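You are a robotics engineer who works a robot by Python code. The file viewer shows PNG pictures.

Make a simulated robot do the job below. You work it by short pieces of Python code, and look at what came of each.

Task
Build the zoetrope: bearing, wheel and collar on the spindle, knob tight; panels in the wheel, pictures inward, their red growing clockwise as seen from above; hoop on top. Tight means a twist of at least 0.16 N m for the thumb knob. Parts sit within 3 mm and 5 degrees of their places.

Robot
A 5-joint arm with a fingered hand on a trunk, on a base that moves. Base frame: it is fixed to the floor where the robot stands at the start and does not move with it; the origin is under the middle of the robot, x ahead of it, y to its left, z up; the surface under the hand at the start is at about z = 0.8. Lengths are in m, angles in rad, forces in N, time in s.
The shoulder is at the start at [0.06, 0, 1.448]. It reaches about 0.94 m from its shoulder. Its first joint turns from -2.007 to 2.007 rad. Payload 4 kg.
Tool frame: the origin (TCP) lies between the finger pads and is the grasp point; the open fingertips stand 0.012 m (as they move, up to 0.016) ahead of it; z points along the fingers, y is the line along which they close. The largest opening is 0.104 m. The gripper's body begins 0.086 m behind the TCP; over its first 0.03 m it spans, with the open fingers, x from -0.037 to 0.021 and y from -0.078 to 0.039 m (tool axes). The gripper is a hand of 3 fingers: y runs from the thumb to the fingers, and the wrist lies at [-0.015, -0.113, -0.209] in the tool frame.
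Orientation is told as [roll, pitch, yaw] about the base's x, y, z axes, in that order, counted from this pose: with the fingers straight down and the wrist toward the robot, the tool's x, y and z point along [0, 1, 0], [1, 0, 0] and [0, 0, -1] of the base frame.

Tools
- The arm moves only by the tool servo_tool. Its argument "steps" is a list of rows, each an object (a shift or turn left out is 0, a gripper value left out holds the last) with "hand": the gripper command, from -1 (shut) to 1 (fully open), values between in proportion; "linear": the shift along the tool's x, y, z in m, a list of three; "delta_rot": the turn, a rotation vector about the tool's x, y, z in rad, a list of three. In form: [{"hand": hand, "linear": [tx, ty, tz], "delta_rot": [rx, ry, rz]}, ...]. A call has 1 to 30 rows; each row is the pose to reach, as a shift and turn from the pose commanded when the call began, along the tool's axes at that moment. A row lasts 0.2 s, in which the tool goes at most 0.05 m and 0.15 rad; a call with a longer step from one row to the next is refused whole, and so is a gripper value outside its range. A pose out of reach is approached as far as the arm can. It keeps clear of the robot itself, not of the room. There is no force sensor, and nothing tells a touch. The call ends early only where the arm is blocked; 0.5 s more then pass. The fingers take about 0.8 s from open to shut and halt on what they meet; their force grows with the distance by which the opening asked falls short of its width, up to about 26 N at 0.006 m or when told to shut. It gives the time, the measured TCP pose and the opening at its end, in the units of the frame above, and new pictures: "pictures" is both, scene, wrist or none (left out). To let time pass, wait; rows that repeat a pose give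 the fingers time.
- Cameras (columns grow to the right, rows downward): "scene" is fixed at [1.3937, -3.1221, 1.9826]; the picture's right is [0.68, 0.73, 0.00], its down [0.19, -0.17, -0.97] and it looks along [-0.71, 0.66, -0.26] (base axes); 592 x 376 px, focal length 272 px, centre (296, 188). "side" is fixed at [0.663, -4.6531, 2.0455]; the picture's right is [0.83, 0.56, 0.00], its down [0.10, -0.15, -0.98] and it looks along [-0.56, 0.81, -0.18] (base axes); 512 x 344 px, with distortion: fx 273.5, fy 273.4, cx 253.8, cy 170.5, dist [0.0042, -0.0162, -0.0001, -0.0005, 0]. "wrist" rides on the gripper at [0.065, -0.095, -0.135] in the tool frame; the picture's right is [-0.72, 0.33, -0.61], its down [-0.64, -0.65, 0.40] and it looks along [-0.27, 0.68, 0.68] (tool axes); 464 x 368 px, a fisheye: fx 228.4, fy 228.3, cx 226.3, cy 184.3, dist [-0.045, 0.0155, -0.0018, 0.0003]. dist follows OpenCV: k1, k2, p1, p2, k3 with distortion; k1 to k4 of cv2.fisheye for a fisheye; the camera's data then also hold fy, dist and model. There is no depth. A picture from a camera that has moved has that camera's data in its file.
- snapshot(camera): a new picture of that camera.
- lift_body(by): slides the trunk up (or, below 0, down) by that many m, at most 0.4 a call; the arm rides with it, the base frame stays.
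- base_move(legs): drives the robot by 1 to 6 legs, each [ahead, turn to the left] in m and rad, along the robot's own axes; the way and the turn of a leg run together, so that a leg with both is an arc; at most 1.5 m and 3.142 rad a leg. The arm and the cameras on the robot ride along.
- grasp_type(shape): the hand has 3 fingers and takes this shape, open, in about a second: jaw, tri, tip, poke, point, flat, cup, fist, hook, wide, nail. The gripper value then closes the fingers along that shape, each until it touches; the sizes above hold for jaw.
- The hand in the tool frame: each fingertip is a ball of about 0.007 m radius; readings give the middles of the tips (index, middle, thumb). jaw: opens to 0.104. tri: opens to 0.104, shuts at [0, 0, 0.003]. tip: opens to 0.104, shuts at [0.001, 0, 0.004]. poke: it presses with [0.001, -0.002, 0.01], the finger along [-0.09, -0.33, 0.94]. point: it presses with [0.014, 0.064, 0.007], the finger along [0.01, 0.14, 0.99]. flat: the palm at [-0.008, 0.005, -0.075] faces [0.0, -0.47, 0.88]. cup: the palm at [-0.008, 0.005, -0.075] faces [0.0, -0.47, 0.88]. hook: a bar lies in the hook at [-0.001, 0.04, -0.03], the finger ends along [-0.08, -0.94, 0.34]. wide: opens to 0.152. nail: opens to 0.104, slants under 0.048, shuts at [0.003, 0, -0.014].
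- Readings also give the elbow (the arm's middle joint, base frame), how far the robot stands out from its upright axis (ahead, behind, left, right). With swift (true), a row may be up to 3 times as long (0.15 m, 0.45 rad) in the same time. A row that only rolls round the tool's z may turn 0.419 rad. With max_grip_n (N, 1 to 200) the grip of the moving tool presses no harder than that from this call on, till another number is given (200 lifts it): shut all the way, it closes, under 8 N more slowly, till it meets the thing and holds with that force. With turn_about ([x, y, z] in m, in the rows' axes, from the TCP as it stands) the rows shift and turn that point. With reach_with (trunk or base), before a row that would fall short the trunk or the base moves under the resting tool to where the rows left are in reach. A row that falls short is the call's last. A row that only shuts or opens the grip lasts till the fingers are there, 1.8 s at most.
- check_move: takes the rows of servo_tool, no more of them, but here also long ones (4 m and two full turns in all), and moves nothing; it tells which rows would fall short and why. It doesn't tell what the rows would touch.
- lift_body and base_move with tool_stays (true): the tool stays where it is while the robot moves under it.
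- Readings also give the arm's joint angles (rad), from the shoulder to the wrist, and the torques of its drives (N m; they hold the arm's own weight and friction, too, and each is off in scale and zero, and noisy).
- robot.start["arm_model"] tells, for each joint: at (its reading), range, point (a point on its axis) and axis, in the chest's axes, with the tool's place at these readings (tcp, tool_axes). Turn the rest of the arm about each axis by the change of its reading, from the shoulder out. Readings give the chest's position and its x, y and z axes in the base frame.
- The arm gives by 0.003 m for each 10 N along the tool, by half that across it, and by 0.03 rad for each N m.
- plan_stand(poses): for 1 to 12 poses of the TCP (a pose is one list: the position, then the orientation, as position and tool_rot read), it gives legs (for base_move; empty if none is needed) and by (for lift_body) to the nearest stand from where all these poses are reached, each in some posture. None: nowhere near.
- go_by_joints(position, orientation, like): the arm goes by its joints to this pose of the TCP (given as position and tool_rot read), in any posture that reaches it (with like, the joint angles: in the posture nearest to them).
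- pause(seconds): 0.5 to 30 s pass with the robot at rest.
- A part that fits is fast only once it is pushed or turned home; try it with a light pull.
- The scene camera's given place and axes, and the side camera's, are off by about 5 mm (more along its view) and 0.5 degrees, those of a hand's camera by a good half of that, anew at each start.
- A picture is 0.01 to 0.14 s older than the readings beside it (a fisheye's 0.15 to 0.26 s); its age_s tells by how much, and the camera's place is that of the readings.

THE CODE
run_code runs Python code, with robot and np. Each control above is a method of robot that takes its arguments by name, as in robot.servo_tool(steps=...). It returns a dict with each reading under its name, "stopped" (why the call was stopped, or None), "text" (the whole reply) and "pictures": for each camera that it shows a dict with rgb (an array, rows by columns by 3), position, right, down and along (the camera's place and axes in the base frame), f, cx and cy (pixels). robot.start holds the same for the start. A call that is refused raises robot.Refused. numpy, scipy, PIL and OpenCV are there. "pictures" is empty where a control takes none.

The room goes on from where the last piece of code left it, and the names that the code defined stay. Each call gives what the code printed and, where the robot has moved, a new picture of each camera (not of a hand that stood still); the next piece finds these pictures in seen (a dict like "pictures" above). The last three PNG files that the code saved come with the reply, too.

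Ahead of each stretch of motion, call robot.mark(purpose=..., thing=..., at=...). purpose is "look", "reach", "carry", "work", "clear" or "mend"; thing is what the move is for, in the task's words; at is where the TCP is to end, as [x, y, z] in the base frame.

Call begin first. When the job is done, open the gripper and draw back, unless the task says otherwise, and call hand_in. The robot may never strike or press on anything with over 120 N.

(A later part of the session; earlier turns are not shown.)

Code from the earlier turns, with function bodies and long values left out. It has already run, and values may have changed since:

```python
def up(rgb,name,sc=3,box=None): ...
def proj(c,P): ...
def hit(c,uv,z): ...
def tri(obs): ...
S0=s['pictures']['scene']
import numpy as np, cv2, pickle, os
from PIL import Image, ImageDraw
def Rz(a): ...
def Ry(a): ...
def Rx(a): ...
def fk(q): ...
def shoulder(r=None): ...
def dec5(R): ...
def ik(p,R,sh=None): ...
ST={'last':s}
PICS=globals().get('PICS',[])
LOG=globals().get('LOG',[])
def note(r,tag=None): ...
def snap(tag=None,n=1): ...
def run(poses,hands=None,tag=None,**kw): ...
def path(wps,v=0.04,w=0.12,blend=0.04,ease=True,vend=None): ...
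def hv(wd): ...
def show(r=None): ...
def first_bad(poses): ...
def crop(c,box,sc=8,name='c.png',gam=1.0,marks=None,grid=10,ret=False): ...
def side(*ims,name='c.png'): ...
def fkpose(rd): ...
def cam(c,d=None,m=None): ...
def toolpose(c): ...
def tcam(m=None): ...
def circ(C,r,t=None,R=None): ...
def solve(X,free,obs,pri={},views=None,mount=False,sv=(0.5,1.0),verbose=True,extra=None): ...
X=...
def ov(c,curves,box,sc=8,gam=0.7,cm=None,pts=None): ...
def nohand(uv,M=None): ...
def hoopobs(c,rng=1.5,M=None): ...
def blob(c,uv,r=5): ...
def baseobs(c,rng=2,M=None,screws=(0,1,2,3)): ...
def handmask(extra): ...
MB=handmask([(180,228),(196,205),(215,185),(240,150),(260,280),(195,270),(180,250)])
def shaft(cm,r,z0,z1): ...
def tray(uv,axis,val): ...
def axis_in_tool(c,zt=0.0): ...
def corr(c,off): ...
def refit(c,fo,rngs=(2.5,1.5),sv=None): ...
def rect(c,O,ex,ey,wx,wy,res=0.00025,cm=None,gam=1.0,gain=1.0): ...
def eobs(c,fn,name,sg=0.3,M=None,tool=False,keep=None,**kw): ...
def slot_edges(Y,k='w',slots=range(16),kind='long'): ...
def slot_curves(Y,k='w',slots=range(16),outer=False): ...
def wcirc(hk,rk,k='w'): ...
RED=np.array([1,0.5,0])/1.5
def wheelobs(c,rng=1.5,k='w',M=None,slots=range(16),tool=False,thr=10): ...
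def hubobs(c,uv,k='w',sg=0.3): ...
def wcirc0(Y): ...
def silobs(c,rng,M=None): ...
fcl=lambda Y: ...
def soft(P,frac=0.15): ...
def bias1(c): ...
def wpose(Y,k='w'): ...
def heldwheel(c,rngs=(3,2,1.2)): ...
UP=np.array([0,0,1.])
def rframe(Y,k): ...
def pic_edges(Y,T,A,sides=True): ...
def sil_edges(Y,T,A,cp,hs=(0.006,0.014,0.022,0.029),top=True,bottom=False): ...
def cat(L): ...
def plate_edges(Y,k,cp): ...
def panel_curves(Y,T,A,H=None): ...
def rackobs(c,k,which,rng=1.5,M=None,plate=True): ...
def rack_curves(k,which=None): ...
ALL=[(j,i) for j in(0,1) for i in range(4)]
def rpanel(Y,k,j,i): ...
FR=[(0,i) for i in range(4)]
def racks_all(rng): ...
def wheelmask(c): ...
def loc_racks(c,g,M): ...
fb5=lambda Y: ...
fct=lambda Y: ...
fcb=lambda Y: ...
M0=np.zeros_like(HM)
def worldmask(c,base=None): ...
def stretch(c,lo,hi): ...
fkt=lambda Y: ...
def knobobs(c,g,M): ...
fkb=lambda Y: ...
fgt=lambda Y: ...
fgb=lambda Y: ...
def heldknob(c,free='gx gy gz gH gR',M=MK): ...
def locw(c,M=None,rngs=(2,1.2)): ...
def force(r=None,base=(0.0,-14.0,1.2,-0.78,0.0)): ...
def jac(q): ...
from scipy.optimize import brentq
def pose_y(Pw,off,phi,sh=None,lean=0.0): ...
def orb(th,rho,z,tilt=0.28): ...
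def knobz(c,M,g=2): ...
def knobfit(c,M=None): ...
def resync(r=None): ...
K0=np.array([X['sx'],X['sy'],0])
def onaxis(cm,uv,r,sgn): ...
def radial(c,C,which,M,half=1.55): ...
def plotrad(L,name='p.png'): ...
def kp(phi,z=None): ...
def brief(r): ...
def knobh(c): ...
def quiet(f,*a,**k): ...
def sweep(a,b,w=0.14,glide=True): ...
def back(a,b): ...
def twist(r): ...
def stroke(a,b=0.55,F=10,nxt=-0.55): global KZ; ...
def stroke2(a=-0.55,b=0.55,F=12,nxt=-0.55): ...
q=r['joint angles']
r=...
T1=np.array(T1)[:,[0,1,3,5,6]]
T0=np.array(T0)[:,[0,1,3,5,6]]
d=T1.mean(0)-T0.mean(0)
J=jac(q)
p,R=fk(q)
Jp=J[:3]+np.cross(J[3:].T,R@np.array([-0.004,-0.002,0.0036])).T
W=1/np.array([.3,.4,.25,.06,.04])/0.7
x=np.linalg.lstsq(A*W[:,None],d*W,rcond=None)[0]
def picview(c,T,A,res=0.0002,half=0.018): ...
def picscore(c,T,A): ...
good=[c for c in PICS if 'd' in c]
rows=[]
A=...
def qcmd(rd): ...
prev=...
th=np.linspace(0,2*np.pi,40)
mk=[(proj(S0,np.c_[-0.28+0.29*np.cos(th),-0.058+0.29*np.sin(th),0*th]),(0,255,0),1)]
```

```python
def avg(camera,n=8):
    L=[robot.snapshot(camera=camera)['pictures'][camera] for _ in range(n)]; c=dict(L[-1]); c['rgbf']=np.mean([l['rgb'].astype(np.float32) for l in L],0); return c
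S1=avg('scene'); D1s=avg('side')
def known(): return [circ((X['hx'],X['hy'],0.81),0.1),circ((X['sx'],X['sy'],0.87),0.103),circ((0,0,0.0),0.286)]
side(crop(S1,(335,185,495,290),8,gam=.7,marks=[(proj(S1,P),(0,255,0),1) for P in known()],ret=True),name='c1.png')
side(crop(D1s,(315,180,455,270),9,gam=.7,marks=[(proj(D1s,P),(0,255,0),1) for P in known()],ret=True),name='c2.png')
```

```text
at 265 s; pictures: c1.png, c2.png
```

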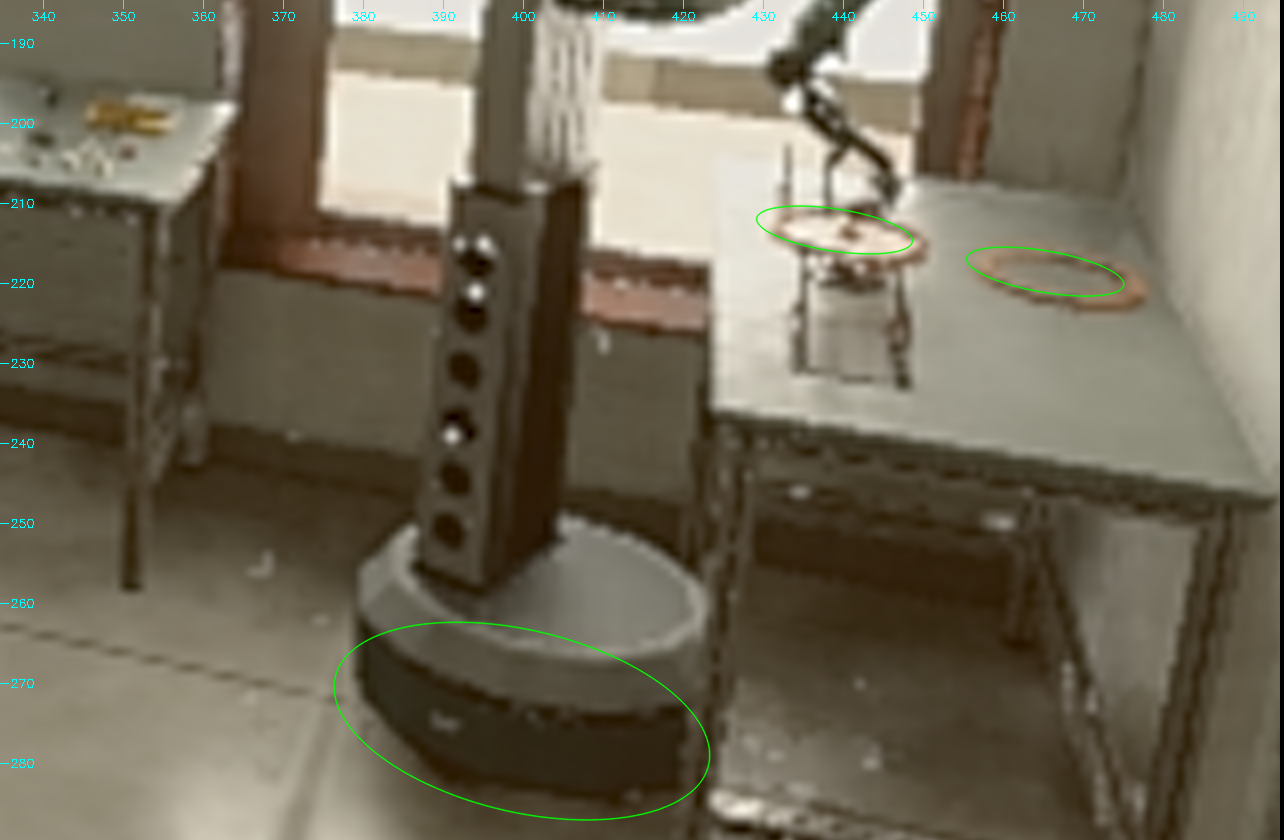

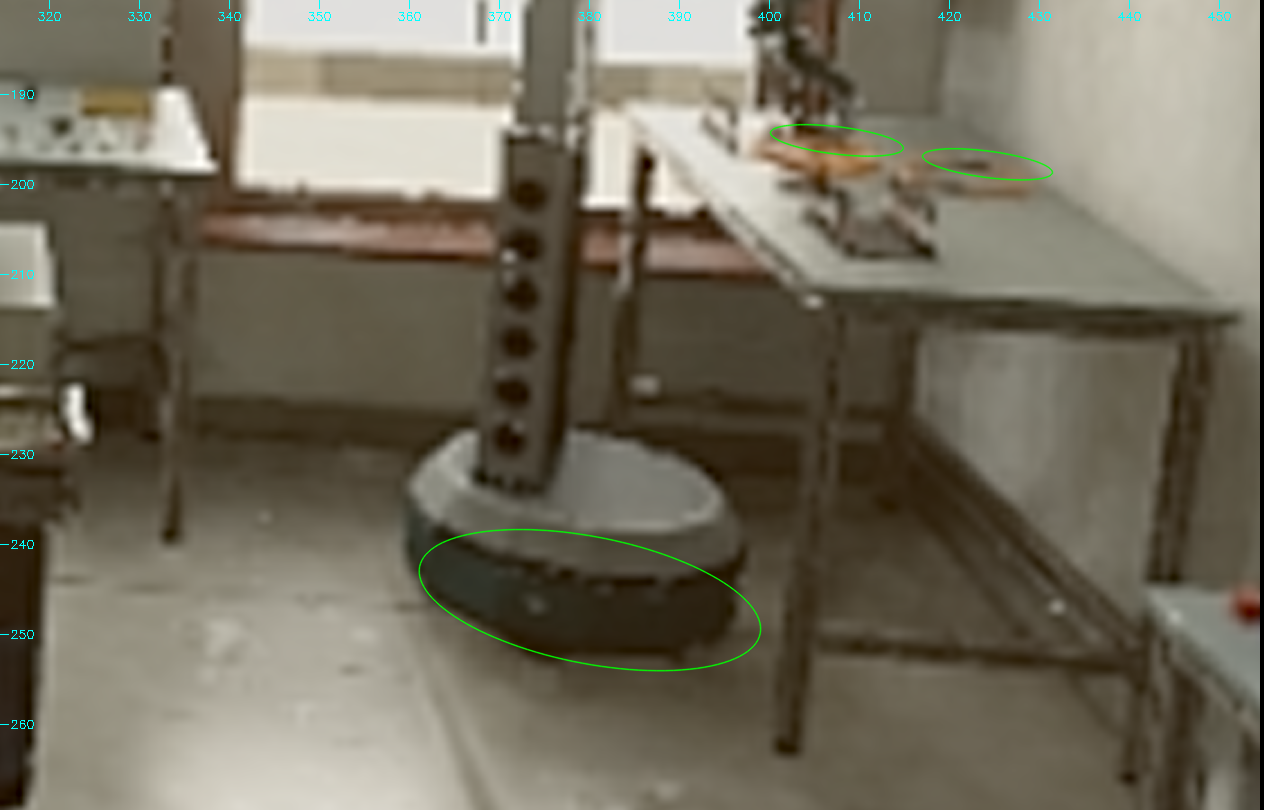

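```python
oS=np.array([1.6,1.1]); oD=np.array([-2.4,1.4])
EU=np.array([np.cos(0.4017),np.sin(0.4017),0]); EV=np.array([-np.sin(0.4017),np.cos(0.4017),0])
for nm,a,b in [('leg',(351,258),(333.5,239.3)),('top front',(356,210),(338.5,198.2)),('top back',(364.3,197.5),(335.3,189.5))]:
    P=tri([(S1,np.array(a)-oS),(D1s,np.array(b)-oD)])[0]; print(nm,P,P@EU,P@EV)
print('leg by floor',[ (lambda P:(round(P@EU,3),round(P@EV,3)))(hit(c,np.array(a)-o,0.0)) for c,a,o in[(S1,(351,258),oS),(D1s,(333.5,239.3),oD)]])
VAL={('L',1,3):4,('L',1,2):9,('L',1,1):15,('L',1,0):6,('L',0,3):7,('L',0,2):13,('L',0,1):2,('L',0,0):11,('R',1,3):5,('R',1,2):14,('R',1,1):10,('R',1,0):3}
KEYS=[(k,j,i) for k in 'LR' for j in(0,1) for i in range(4)]
GP=np.array([-0.0015,-0.0003,0.0036]); GD=0.011
def phi_for(Pw,yaw,sh=None,off=None):
    off=GP if off is None else off
    return brentq(lambda ph:pose_y(Pw,off,ph,sh)[2]-yaw,-1.0,1.0)
def slotP(th,z): return np.array([X['sx']+0.0977*np.cos(th),X['sy']+0.0977*np.sin(th),z])
def theta_for(phi,sh=None): return brentq(lambda th:pose_y(slotP(th,0.935),GP,phi,sh)[2]-th,0.4-1.3,0.4+1.3)
for D in (0.52,0.55):
    sh=K0-EU*D+[0,0,1.33]; print('D',D,'robot back u',(K0@EU-D-0.06-0.286))
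    for key in KEYS:
        T,A=rpanel(X,*key); Pw=T-UP*GD; ph=phi_for(Pw,0.4017,sh); th=theta_for(ph,sh); p,R,_=pose_y(Pw,GP,ph,sh); p2,R2,_=pose_y(slotP(th,0.935),GP,ph,sh)
        print(key,VAL.get(key),'phi %.2f th %.1f'%(ph,np.degrees(th-0.4017)),'elbow',np.round(ik(p,R,sh)[2],2),np.round(ik(p2,R2,sh)[2],2))
```

```text
leg [-0.6853 -0.1431  0.0172] -0.686670987805878 0.13624467254925493
top front [-0.6347 -0.1628  0.7701] -0.6477959554952325 0.09833559875169089
top back [-0.8583  0.3664  0.7847] -0.6467274051807135 0.6727782440428997
leg by floor [(np.float64(-0.694), np.float64(0.168)), (np.float64(-0.682), np.float64(0.175))]
D 0.52 robot back u -0.5070564550995394
('L', 0, 0) 11 phi 0.31 th -29.7 elbow 1.99 1.71
('L', 0, 1) 2 phi 0.41 th -36.3 elbow 1.92 1.76
('L', 0, 2) 13 phi 0.50 th -42.3 elbow 1.83 1.81
('L', 0, 3) 7 phi 0.60 th -47.6 elbow 1.73 1.85
('L', 1, 0) 6 phi 0.25 th -24.6 elbow 1.58 1.68
('L', 1, 1) 15 phi 0.32 th -30.3 elbow 1.51 1.72
('L', 1, 2) 9 phi 0.40 th -35.7 elbow 1.42 1.76
('L', 1, 3) 4 phi 0.47 th -40.6 elbow 1.3 1.8
('R', 0, 0) None phi -0.65 th 47.7 elbow 1.72 1.84
('R', 0, 1) None phi -0.54 th 42.5 elbow 1.82 1.79
('R', 0, 2) None phi -0.45 th 36.8 elbow 1.9 1.75
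('R', 0, 3) None phi -0.36 th 30.3 elbow 1.97 1.7
('R', 1, 0) 3 phi -0.51 th 40.4 elbow 1.27 1.78
('R', 1, 1) 10 phi -0.43 th 35.6 elbow 1.39 1.74
('R', 1, 2) 14 phi -0.36 th 30.3 elbow 1.49 1.7
('R', 1, 3) 5 phi -0.29 th 24.7 elbow 1.56 1.67
D 0.55 robot back u -0.5370564550995395
('L', 0, 0) 11 phi 0.30 th -27.8 elbow 1.9 1.58
('L', 0, 1) 2 phi 0.38 th -34.2 elbow 1.83 1.63
('L', 0, 2) 13 phi 0.47 th -39.9 elbow 1.74 1.68
('L', 0, 3) 7 phi 0.56 th -45.1 elbow 1.64 1.73
('L', 1, 0) 6 phi 0.24 th -23.3 elbow 1.46 1.55
('L', 1, 1) 15 phi 0.31 th -28.7 elbow 1.39 1.59
('L', 1, 2) 9 phi 0.38 th -33.9 elbow 1.29 1.63
('L', 1, 3) 4 phi 0.45 th -38.6 elbow 1.16 1.67
('R', 0, 0) None phi -0.60 th 45.2 elbow 1.63 1.71
('R', 0, 1) None phi -0.51 th 40.2 elbow 1.73 1.66
('R', 0, 2) None phi -0.42 th 34.6 elbow 1.81 1.61
('R', 0, 3) None phi -0.34 th 28.5 elbow 1.88 1.57
('R', 1, 0) 3 phi -0.48 th 38.5 elbow 1.13 1.65
('R', 1, 1) 10 phi -0.41 th 33.8 elbow 1.26 1.61
('R', 1, 2) 14 phi -0.34 th 28.8 elbow 1.36 1.57
('R', 1, 3) 5 phi -0.27 th 23.4 elbow 1.44 1.53
at 265 s; pictures: none, as the robot has not moved
```

```python
robot.mark(purpose='clear',thing='thumb knob',at=[0.37,0.09,0.975])
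P=path([(ST['p']+[0,0,0.036],0.0,0.05),((0.37,0.09,0.975),0,0)],v=0.04,blend=0.02); print(first_bad(P))
r=run(P,[hv(0.042)]*3+[hv(0.03)]*(len(P)-3)); show()
robot.mark(purpose='reach',thing='panels',at=[0.27,-0.12,0.96])
r=note(robot.base_move(legs=[[-0.272,0.397]])); print(r['text']); resync(); show(); print(shoulder(),(K0-shoulder())@EU,(K0-shoulder())@EV,dec5(ST['R']))
```

```text
(None, None)
t 266.2 pos [0.3714 0.0915 0.9715] cmd [0.37  0.09  0.975] d(mm) [ 1.4  1.5 -3.5] dR(mrad) [ 5.6 -1.8 -0.7] az,tilt,roll [0.238 0.003 0.008] w 0.0276
  q [-0.232, 1.023, 0.0, 2.503, 0.0, -1.033, 0.005] tau [0.09, -12.82, -0.98, 0.54, 0.05, -0.87, -0.04] base [-0.0014, 0.0002, 0.008] chest [-0.0006, 0.0011, 1.3792]
clock: 268.2
position: [0.0463, 0.1733, 0.9721]
tool_rot: [0.002, -0.002, 0.625]
grip_width: 0.0284
shape: jaw
fingertips: [[0.0062, 0.0216, 0.0044], [-0.0108, 0.0222, 0.0038], [-0.0002, -0.0231, 0.0034]]
joint angles: [-0.23, 1.025, 0.0, 2.501, 0.0, -1.033, 0.002]
joint torques: [-0.85, -13.83, -0.65, 0.54, -0.01, -0.71, 0.06]
elbow: [0.0409, 0.1529, 1.5275]
trunk travel left (down, up): [-0.892, 0.098]
robot x, y, heading: [-0.2632, -0.056, 0.392]
stands out: [0.437, 0.286, 0.326, 0.326]
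chest position: [-0.2639, -0.051, 1.3786]
chest axes: [[0.9225, 0.386, -0.0012], [-0.386, 0.9225, 0.0001], [0.0012, 0.0004, 1.0]]
t 268.2 pos [0.0463 0.1733 0.9721] cmd [0.0464 0.1741 0.9715] d(mm) [-0.1 -0.8  0.6] dR(mrad) [ 0.1 -0.1  0.2] az,tilt,roll [0.628 0.002 0.003] w 0.0284
  q [-0.23, 1.025, 0.0, 2.501, 0.0, -1.033, 0.002] tau [-0.85, -13.83, -0.65, 0.54, -0.01, -0.71, 0.06] base [-0.2632, -0.056, 0.392] chest [-0.2639, -0.051, 1.3786]
[-0.2086 -0.0278  1.3785] 0.5617774582060046 0.0003948526174886066 (np.float64(0.627301011124505), np.float64(0.001865074675986178), np.float64(0.003140686796926803))
at 268 s; pictures: scene, wrist, side
```

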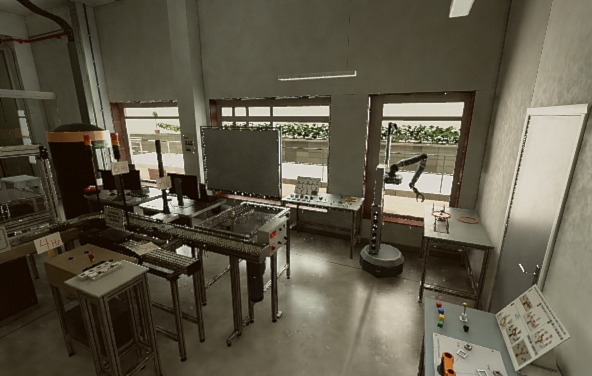

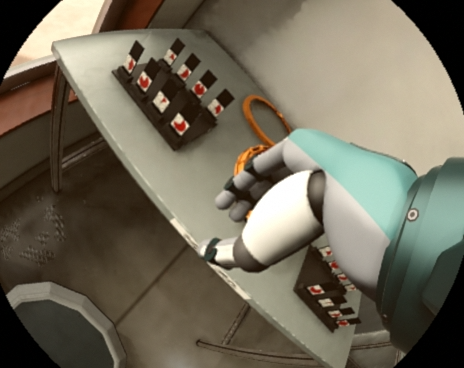

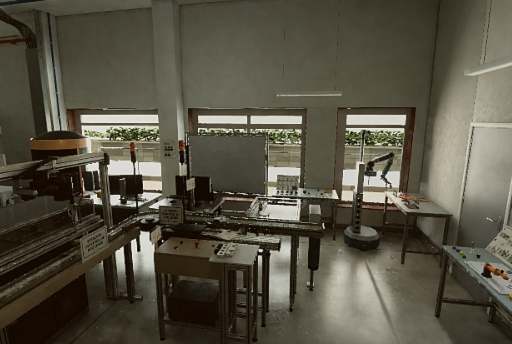

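```python
H1=snap('h1',16)
SH=shoulder().copy()
def shoulder(r=None): return SH
O=refit(H1,lambda c,g:rackobs(c,'L',ALL,g,M=MB)+rackobs(c,'R',FR,g,M=MB)+hoopobs(c,g,M=MB),rngs=(2.5,1.5,1.2))
def strip(c,keys,sz=164):
    row=[]
    for key in keys:
        im=cv2.resize(picview(c,*rpanel(X,*key),0.00022),(sz,sz)); cv2.putText(im,'%s%d%d'%key,(2,12),0,.42,(0,255,255)); row.append(im)
    return np.hstack(row)
a=strip(H1,[('L',j,i) for j in(1,0) for i in(3,2,1,0)]); b=strip(H1,[('R',j,i) for j in(1,0) for i in(3,2,1,0)])
Image.fromarray(np.vstack([a,b])).save('c1.png'); crop(H1,(290,240,370,340),8,'c2.png',gam=.7)
```

```text
cost 38.3 
h1/Lpic:0.34n48; h1/Lsil:0.47n64; h1/Lpl:0.59n18; h1/Rpic:0.27n24; h1/Rsil:0.30n27; h1/Rpl:0.28n19; h1/Ho:0.30n20; h1/Hi:0.14n18
h1 [-2.4 -0.5  0.3  1.5 -1.5 -0.1];
at 268 s; pictures: c1.png, c2.png
```

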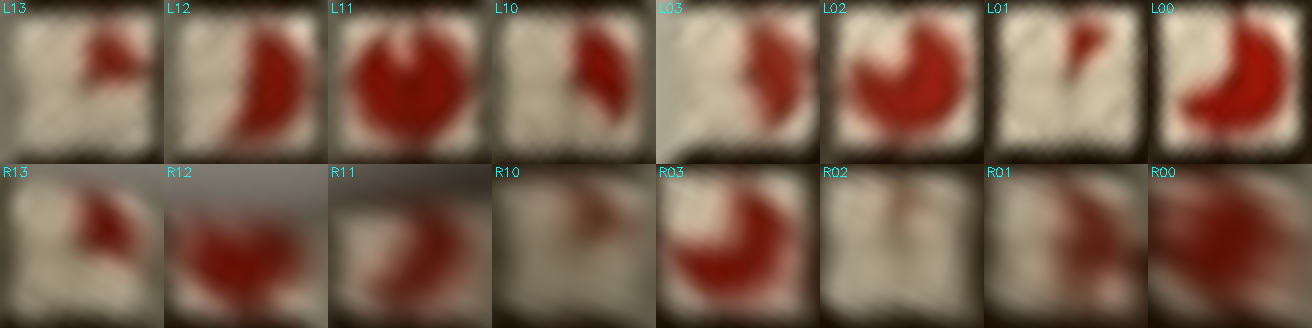

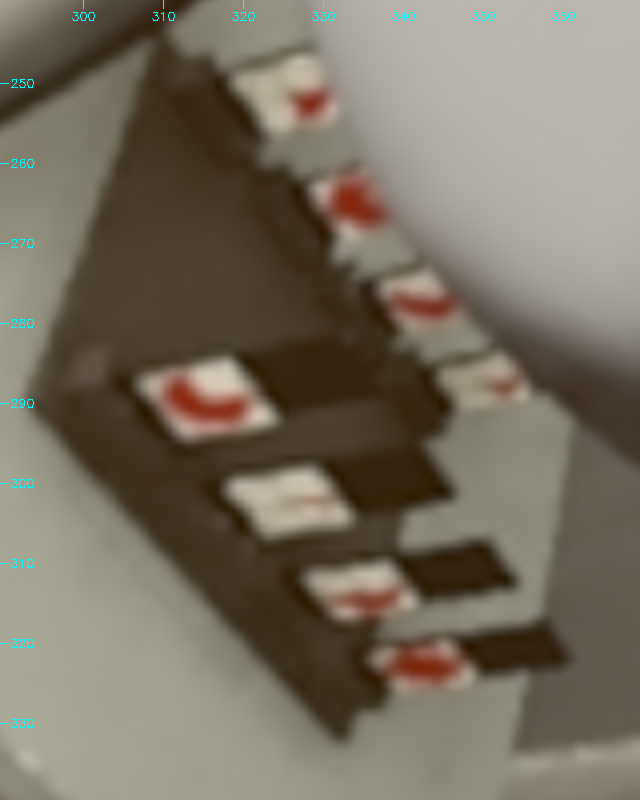

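```python
VAL.update({('R',0,3):12,('R',0,2):1,('R',0,1):8,('R',0,0):16})
PL={}
for key in KEYS:
    T,A=rpanel(X,*key); ph=phi_for(T-UP*GD,0.4017); th=theta_for(ph); PL[key]=dict(phi=ph,th=th,al=(np.degrees(th)+22.5*VAL[key])%360)
srt=sorted(KEYS,key=lambda k:PL[k]['al'])
for a,b in zip(srt,srt[1:]+srt[:1]):
    d=PL[a]; print(a,VAL[a],'phi %.2f th_rel %.1f alpha %.1f gap %.1f  mismatch now %.1f'%(d['phi'],np.degrees(d['th']-0.4017),d['al'],(PL[b]['al']-d['al'])%360,(np.degrees(X['wa']-d['th'])+11.25)%22.5-11.25))
```

```text
('R', 1, 2) 14 phi -0.33 th_rel 28.2 alpha 6.2 gap 28.4  mismatch now 4.8
('L', 0, 1) 2 phi 0.37 th_rel -33.4 alpha 34.6 gap 32.7  mismatch now -1.1
('R', 0, 0) 16 phi -0.59 th_rel 44.3 alpha 67.3 gap 7.8  mismatch now 11.2
('L', 1, 3) 4 phi 0.44 th_rel -37.9 alpha 75.1 gap 4.2  mismatch now 3.4
('R', 0, 2) 1 phi -0.41 th_rel 33.8 alpha 79.3 gap 48.9  mismatch now -0.8
('R', 1, 0) 3 phi -0.47 th_rel 37.8 alpha 128.3 gap 7.0  mismatch now -4.7
('L', 1, 0) 6 phi 0.23 th_rel -22.8 alpha 135.2 gap 1.1  mismatch now 10.8
('L', 0, 3) 7 phi 0.55 th_rel -44.2 alpha 136.3 gap 22.1  mismatch now 9.7
('R', 1, 3) 5 phi -0.27 th_rel 22.9 alpha 158.4 gap 33.9  mismatch now 10.1
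('L', 1, 2) 9 phi 0.37 th_rel -33.2 alpha 192.3 gap 50.0  mismatch now -1.2
('R', 0, 1) 8 phi -0.50 th_rel 39.3 alpha 242.4 gap 1.0  mismatch now -6.3
('L', 0, 0) 11 phi 0.29 th_rel -27.2 alpha 243.3 gap 33.1  mismatch now -7.3
('L', 0, 2) 13 phi 0.46 th_rel -39.1 alpha 276.4 gap 4.7  mismatch now 4.6
('R', 1, 1) 10 phi -0.40 th_rel 33.2 alpha 281.2 gap 39.6  mismatch now -0.1
('R', 0, 3) 12 phi -0.33 th_rel 27.8 alpha 320.8 gap 11.6  mismatch now 5.3
('L', 1, 1) 15 phi 0.30 th_rel -28.2 alpha 332.4 gap 33.9  mismatch now -6.3
at 268 s; pictures: none, as the robot has not moved
```

```python
lib6=r'''
LEFT=globals().get('LEFT') or set(KEYS)
def wp5(p,R): return (p,*dec5(R)[1:])
def vis_panels(c,k): return [(j,i) for j in(0,1) for i in range(4) if (k,j,i) in LEFT]
MC=M0.copy(); cv2.fillPoly(MC,[np.array([(209,205),(220,185),(240,150),(285,125),(310,122),(464,150),(464,368),(385,355),(372,305),(335,280),(320,240),(268,275),(228,268),(197,254),(197,232),(215,228)])],1)
def sector(c,T,A):
    im=picview(c,T,A,0.0002,0.014).astype(float); n=im.shape[0]; yy,xx=np.mgrid[:n,:n]; dx=(xx-n/2+.5)*.2; dy=-(yy-n/2+.5)*.2; rr=np.hypot(dx,dy); an=np.arctan2(dx,dy)%(2*np.pi)
    red=(im[...,0]-im[...,1])/(im[...,0]+1e-3); m=(rr>5)&(rr<10); pr=np.array([red[m&(an>=k*np.pi/8)&(an<(k+1)*np.pi/8)].mean() for k in range(16)])
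    f=np.clip((pr-0.12)/(max(pr.max(),0.6)-0.12),0,1); return round(float(f.sum()),1),''.join(str(min(9,int(v*10))) for v in f)
def pick_pose(key,phi,dz=0.0,bias=np.zeros(3)):
    T,A=rpanel(X,*key); return pose_y(T-A[:,2]*GD+UP*dz-bias,GP,phi)[:2]
def look_rack(key,tag):
    c=snap(tag,6); k=key[0]; c['sv']=(1.2,1.5)
    for g in (3,1.8,1.2):
        O=rackobs(c,k,vis_panels(c,k),g,M=MC); solve(X,[],O,views=[c],verbose=0)
    nm='%s%d%d'%key; X.setdefault(nm+'l',0.0); X.setdefault(nm+'s',0.0)
    O=rackobs(c,k,[key[1:]],1.5,M=MC,plate=False); solve(X,[nm+'l',nm+'s'],O,pri={nm+'l':(0,0.02),nm+'s':(0,0.0007)},verbose=2)
    print('view',np.round(c['d'],1),'bias',np.round(bias1(c)*1e3,1),'sector',sector(c,*rpanel(X,*key)),'expected',VAL[key])
    return c
def show_pick(c,key):
    T,A=rpanel(X,*key); uv=proj(cam(c),T-A[:,2]*0.04); box=(uv[0]-45,uv[1]-45,uv[0]+45,uv[1]+45)
    return ov(c,panel_curves(X,T,A,0.072),box,6,gam=.7),cv2.resize(picview(c,T,A),(270,270))
'''
exec(lib6)
key=('L',1,2); 
def slot_theta(k): return X['wa']+SLOT[k]*np.pi/8
# panel 9 goes into the pocket now nearest its station; the others follow clockwise
n9=int(round((PL[key]['th']-X['wa'])/(np.pi/8))); SLOT={k:(n9-(k-9))%16 for k in range(1,17)}
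def wrap(a): return (a+np.pi)%(2*np.pi)-np.pi
def phi_slot(k): th=0.4+wrap(slot_theta(k)-0.4); return phi_for(slotP(th,0.935),th)
phi=phi_slot(9); print(phi,PL[key]['phi'])
BR=np.array([-0.001,0,0.0])
p,R=pick_pose(key,phi,0.02,BR); robot.mark(purpose='reach',thing='panel 9',at=[float(v) for v in pick_pose(key,phi)[0]])
P=soft(path([wp5(p+[-0.02,-0.03,0.05],R),wp5(p,R)],v=0.045,blend=0.05)); print(len(P),first_bad(P))
r=run(P,[hv(0.022)]*len(P)); show(); I1=look_rack(key,'i1'); side(*show_pick(I1,key))
```

```text
0.38851815668264394 0.3704531081609973
12 (None, None)
t 271.8 pos [0.2283 0.5118 0.9048] cmd [0.2271 0.5145 0.9033] d(mm) [ 1.2 -2.7  1.5] dR(mrad) [ 1.8 -0.4 -2.9] az,tilt,roll [0.846 0.095 0.599] w 0.0209
  q [-0.449, 1.459, 0.0, 1.157, 0.0, -0.215, 0.599] tau [-0.23, -21.59, -0.77, -6.34, -0.04, -0.85, -0.06] base [-0.2632, -0.056, 0.392] chest [-0.265, -0.0532, 1.3789]
cost 0.8 L12l=3.0(3.7) L12s=0.4(0.2)
i1/Lpic:0.12n4; i1/Lsil:0.14n5

view [-0.8  1.3  0.5  1.5  0.2 -0.1] bias [ 1.1 -1.2  1.8] sector (7.9, '6899999950000000') expected 9
at 272 s; pictures: scene, wrist, side, c.png
```

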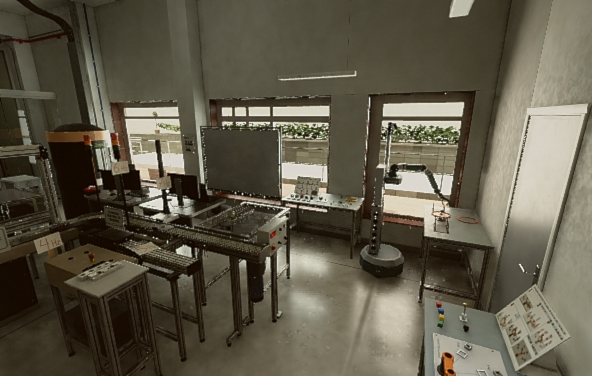

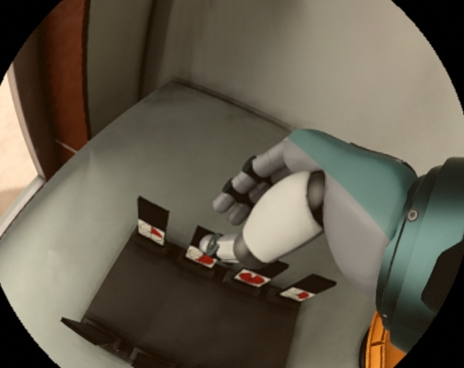

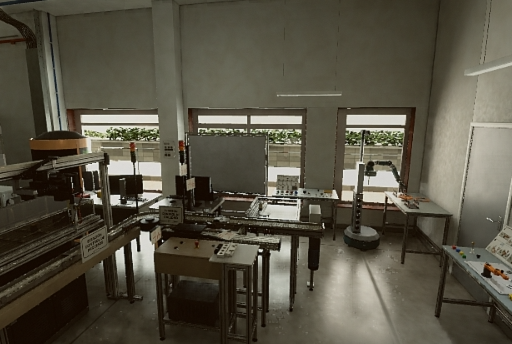

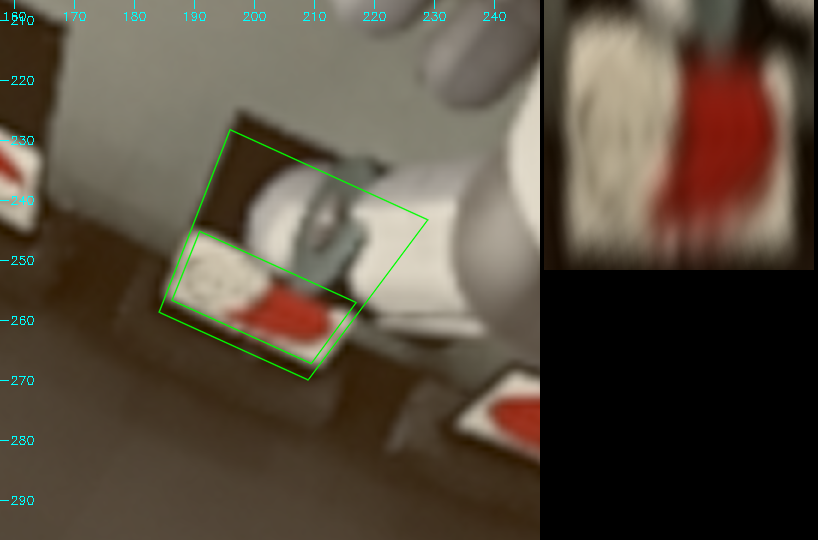

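```python
def vline(p0,p1,R,steps): return [(p0+(p1-p0)*u,R) for u in np.cumsum(steps)/np.sum(steps)]
def grab(key,phi,c,F=6):
    b=bias1(c)*[1,1,.7]; p,R=pick_pose(key,phi,0,b); p1,R1=pick_pose(key,phi,0.014,b)
    P=[(p1,R1)]+vline(p1,p,R,[6,5,2.5,.5])+[(p,R)]
    r=run(P,[None]*(len(P)-1)+[-1],max_grip_n=F); return r
r=grab(key,phi,I1); show(); print(r['fingertips']); I2=snap('i2',6)
robot.mark(purpose='carry',thing='panel 9',at=[float(v) for v in slotP(slot_theta(9),0.94)])
LEFT.discard(key); p0,R0_=ST['p'].copy(),ST['R'].copy()
r=run(vline(p0,p0+[0,0,0.035],R0_,[2,5,9,11,6,2])); show(); print(r['fingertips']); I3=snap('i3',6)
side(crop(I2,(175,205,255,285),7,gam=.6,ret=True),crop(I3,(175,205,255,285),7,gam=.6,ret=True))
```

```text
t 274.2 pos [0.2266 0.5146 0.8824] cmd [0.225  0.5162 0.8821] d(mm) [ 1.6 -1.6  0.3] dR(mrad) [ 1.6 -2.6 -0.7] az,tilt,roll [0.85  0.096 0.596] w 0.0
  q [-0.454, 1.524, 0.0, 1.089, 0.0, -0.211, 0.595] tau [0.05, -20.73, -0.42, -6.62, 0.06, -0.8, -0.03] base [-0.2632, -0.056, 0.392] chest [-0.265, -0.0531, 1.3789]
[[0.0065, 0.0067, 0.0049], [-0.0113, 0.008, 0.0043], [0.0003, -0.0085, 0.0036]]
t 275.7 pos [0.2249 0.5144 0.9175] cmd [0.225  0.5162 0.9171] d(mm) [-0.1 -1.8  0.4] dR(mrad) [ 1.7 -0.4  1.3] az,tilt,roll [0.854 0.095 0.599] w 0.0
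  q [-0.456, 1.421, 0.0, 1.192, 0.0, -0.213, 0.597] tau [-0.22, -21.06, -0.71, -6.35, 0.03, -0.83, -0.03] base [-0.2632, -0.056, 0.392] chest [-0.265, -0.0532, 1.3789]
[[0.0056, 0.0082, 0.0036], [-0.011, 0.0077, 0.0051], [0.0008, -0.0076, 0.0032]]
at 276 s; pictures: scene, wrist, side, c.png
```

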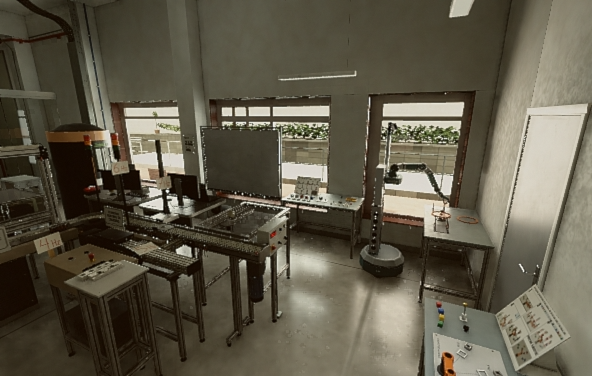

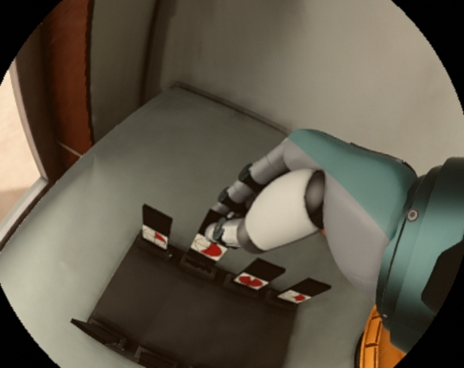

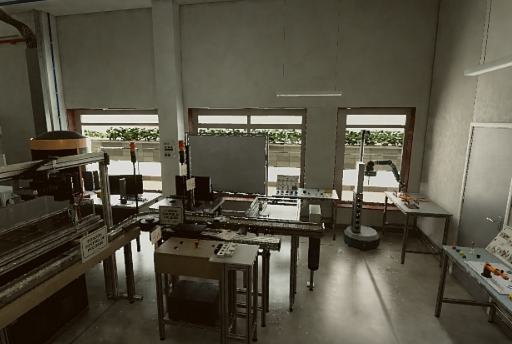

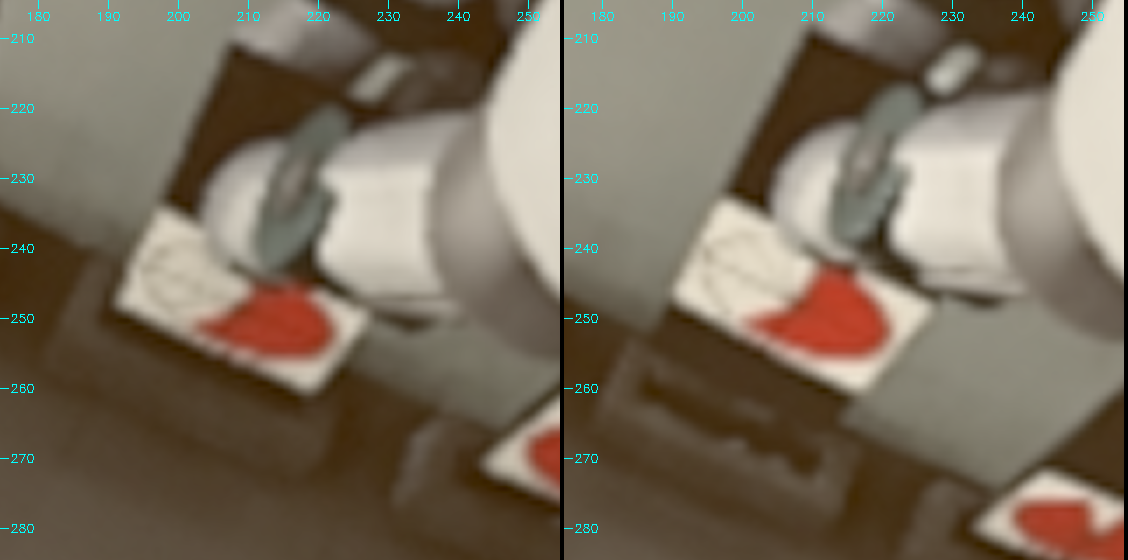

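```python
def slot_frame(k,Y=None):
    Y=Y or X; C,R=wpose(Y); a=SLOT[k]*np.pi/8; er=R@[np.cos(a),np.sin(a),0]; et=R@[-np.sin(a),np.cos(a),0]
    return C+er*Y['Rs']+R[:,2]*Y['hs'],np.array([et,er,R[:,2]]).T
BW=np.array([0.0,-0.0005,0.0005])
S_,As=slot_frame(9); p,R,_=pose_y(S_+UP*(0.075+0.014)-BW,GP,phi)
P=soft(path([wp5(ST['p']+[0,0,0.075],ST['R']),wp5(p+[-0.005,0.01,0.035],R),wp5(p,R)],v=0.042,blend=[0.04,0.025])); print(len(P),first_bad(P))
r=run(P); show(); print(r['fingertips']); I4=snap('i4',10)
crop(I4,(150,195,260,300),10,gam=.75); up(I4['rgb'],'w.png',2)
```

```text
14 (None, None)
t 278.9 pos [0.4021 0.1724 0.9643] cmd [0.4029 0.1737 0.9655] d(mm) [-0.8 -1.3 -1.2] dR(mrad) [ 2.9  1.5 -1.4] az,tilt,roll [0.27  0.093 0.602] w 0.0
  q [0.126, 1.201, 0.0, 1.546, 0.0, -0.346, 0.6] tau [0.12, -20.44, -0.6, -5.04, 0.01, -0.96, -0.06] base [-0.2632, -0.056, 0.392] chest [-0.2649, -0.0534, 1.3789]
[[0.0056, 0.0082, 0.0036], [-0.0107, 0.0071, 0.0047], [0.0008, -0.0076, 0.0032]]
at 279 s; pictures: scene, wrist, side, c.png, w.png
```

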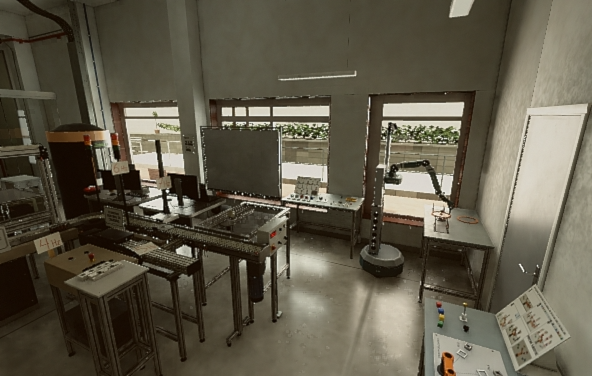

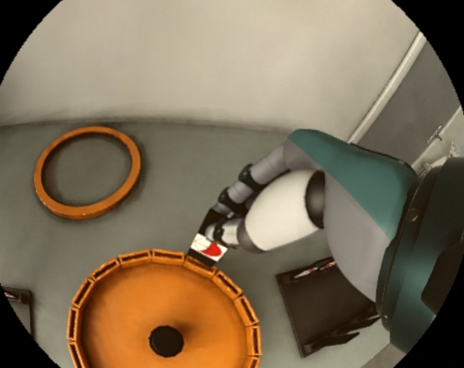

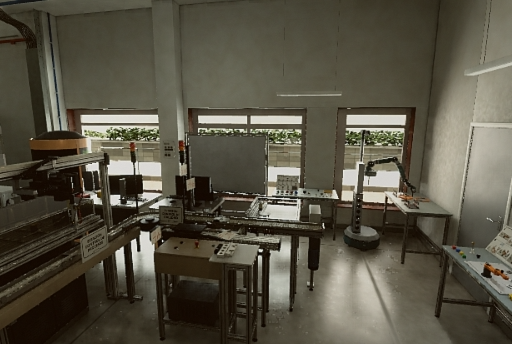

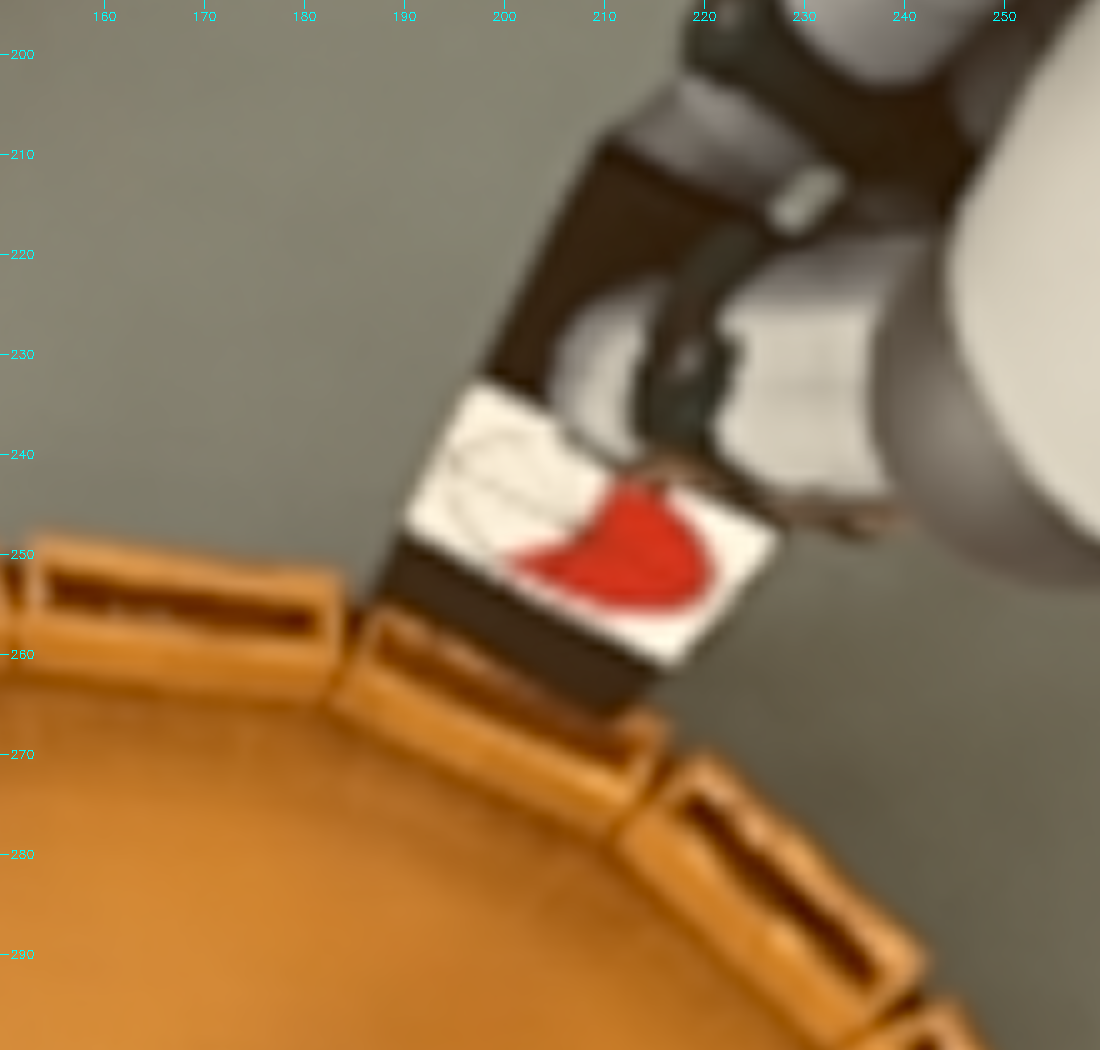

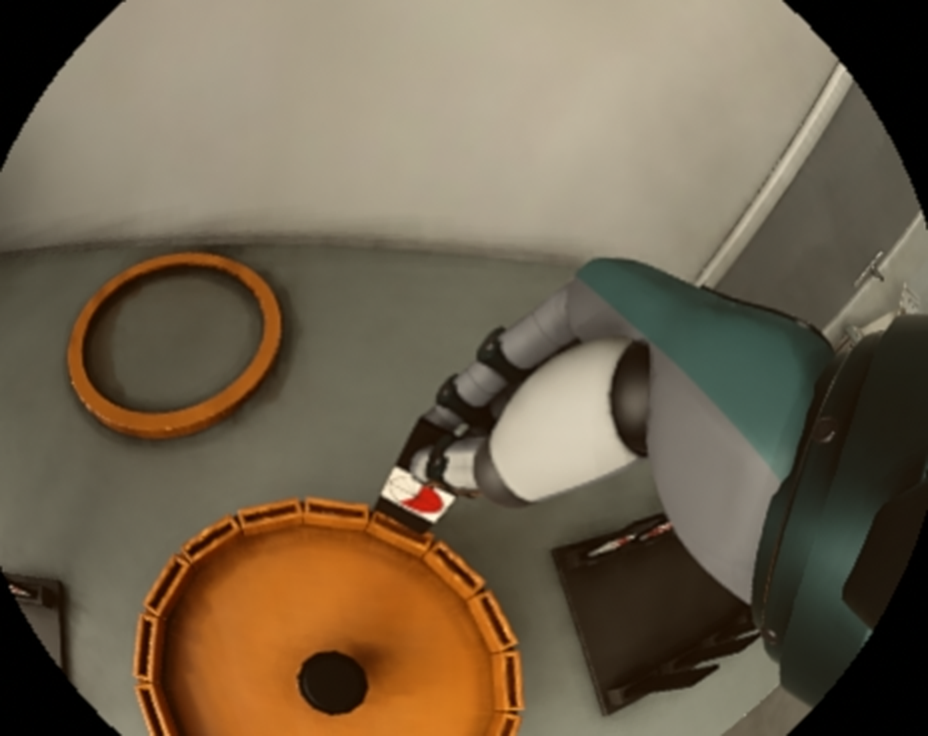

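```python
lib7=r'''
FLIP=np.diag([1,1,-1.])
def held(Y):
    A=Rx(Y['hl'])@Rz(Y['hw'])@Ry(Y['hf']).T@FLIP
    return GP+A@np.array([Y['hsx'],Y['hsy'],Y['hgd']]),A
def held_edges(Y,kind):
    T,A=held(Y); ev,eu,up_=A.T; cp=tcam()['position']; O=T-eu*Y['Tp']/2; P=[];D=[];N=[]; w=Y['Wq']/2
    if kind=='pic':
        for t in np.linspace(-.8,.8,7): P+=[O-up_*Y['q1']+ev*t*w,O-up_*Y['q2']+ev*t*w]; D+=[ev,ev]; N+=[-up_,up_]
        for t in(-.6,-.2,.2,.6):
            for s_ in(-1,1): P.append(O-up_*((Y['q1']+Y['q2'])/2+t*(Y['q2']-Y['q1'])/2)+ev*s_*w); D.append(up_); N.append(-ev*s_)
        return np.array(P),np.array(D),np.array(N)
    if kind=='side': return sil_edges(Y,T,A,cp,hs=(0.005,0.011,0.017,0.023,0.028,0.070,0.074,0.078),top=False)
    if kind=='top': return np.array([T+eu*Y['Tp']/2+ev*t for t in(0.012,0.009,0.006,0.003)]),np.array([ev]*4),np.array([up_]*4)
    if kind=='bot': return np.array([O-up_*Y['Hp']+ev*t for t in np.linspace(-.012,.012,9)]),np.array([ev]*9),np.array([-up_]*9)
MH=M0.copy(); cv2.fillPoly(MH,[np.array([(203,236),(203,226),(208,221),(216,220),(222,215),(236,214),(245,200),(310,122),(464,150),(464,368),(385,355),(372,305),(335,280),(320,240),(268,262),(240,252),(227,247),(221,245),(212,245)])],1)
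def heldobs(c,g,bot=True):
    O=eobs(c,lambda Y:held_edges(Y,'pic'),'pic',M=MH,tool=True,wts=RED,sign=1,rng=g,thr=25,sg=0.25)
    O+=eobs(c,lambda Y:held_edges(Y,'side'),'side',M=MH,tool=True,wts=RED,sign=1,rng=g,thr=10,sg=0.25)
    O+=eobs(c,lambda Y:held_edges(Y,'top'),'top',M=MH,tool=True,wts=RED,sign=1,rng=g,thr=8,sg=0.5)
    if bot: O+=eobs(c,lambda Y:held_edges(Y,'bot'),'bot',M=MH,tool=True,wts=RED,sign=1,rng=g,thr=10,sg=0.3)
    return O
HF='hsx hsy hgd hl hw hf'.split()
def heldmask(grow=3):
    M=np.maximum(MC,MH); T,A=held(X); pts=proj(tcam(),np.array([T+A@[a*X['Wp']/2,b*X['Tp']/2,-h] for a in(-1,1) for b in(-1,1) for h in(0,X['Hp'])]))
    m=M0.copy(); cv2.fillConvexPoly(m,cv2.convexHull(np.round(pts).astype(np.int32)),1)
    return np.maximum(M,cv2.dilate(m,np.ones((grow,grow),np.uint8)))
def held_world(c):
    p,R=toolpose(c); T,A=held(X); return p+R@(T-A[:,2]*X['Hp']),R@A
def rel(c,k):
    B,A=held_world(c); S_,As=slot_frame(k); d=As.T@(B-S_); M_=As.T@A
    return d*1e3,np.degrees([M_[0,1],M_[1,2],M_[0,2]])
'''
exec(lib7)
X.update(hsx=0.0,hsy=0.0,hgd=GD,hl=0.0,hw=0.0,hf=phi,Wq=0.029,Hp=0.085,Tp=0.003,Wp=0.030)
PRI={'hsy':(0,0.0005),'hgd':(GD,0.001),'hw':(0,0.04),'hl':(0,0.08)}
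for g in (3,2,1.2): solve(X,HF+['Wq','Wp','Hp','q1','q2'],heldobs(I4,g),pri=PRI|{'Hp':(0.0855,0.002),'q1':(0.0335,0.001),'q2':(0.064,0.001),'Wp':(0.03,0.001),'Wq':(0.029,0.002)},verbose=2 if g<2 else 0)
M=heldmask(); I4['sv']=(1.0,1.5)
for g in (2.5,1.5,1.2):
    O=wheelobs(I4,g,M=M)+hoopobs(I4,g,M=M); solve(X,['wa'],O,views=[I4],verbose=2 if g<1.5 else 0)
print('offset left,out,up (mm); yaw, lean, tip (deg)',rel(I4,9),bias1(I4))
T,A=held(X); p,R=toolpose(I4)
side(ov(I4,panel_curves(X,p+R@T,R@A)+slot_curves(X),(160,200,250,290),11,gam=.75))
```

```text
cost 4.9 hsx=-0.5(0.2) hsy=0.2(0.4) hgd=11.7(0.8) hl=11.4(11.6) hw=35.9(11.0) hf=360.1(3.3) Wq=29.7(0.3) Wp=29.8(0.3) Hp=84.3(1.2) q1=32.2(0.7) q2=64.9(0.8)
-/pic:0.16n17; -/side:0.05n11; -/bot:0.16n9

cost 11.1 wa=977.9(2.1)
i4/sl:0.26n76; i4/se:0.29n20; i4/Ho:0.08n30; i4/Hi:0.07n30
i4 [1.2 2.4 2.3 0.3 0.8 0.5]; 
offset left,out,up (mm); yaw, lean, tip (deg) (array([ 3.6431, -1.7983, 17.4181]), array([-1.4931,  1.1687, -1.9116])) [0.0003 0.0013 0.0015]
at 279 s; pictures: c.png
```

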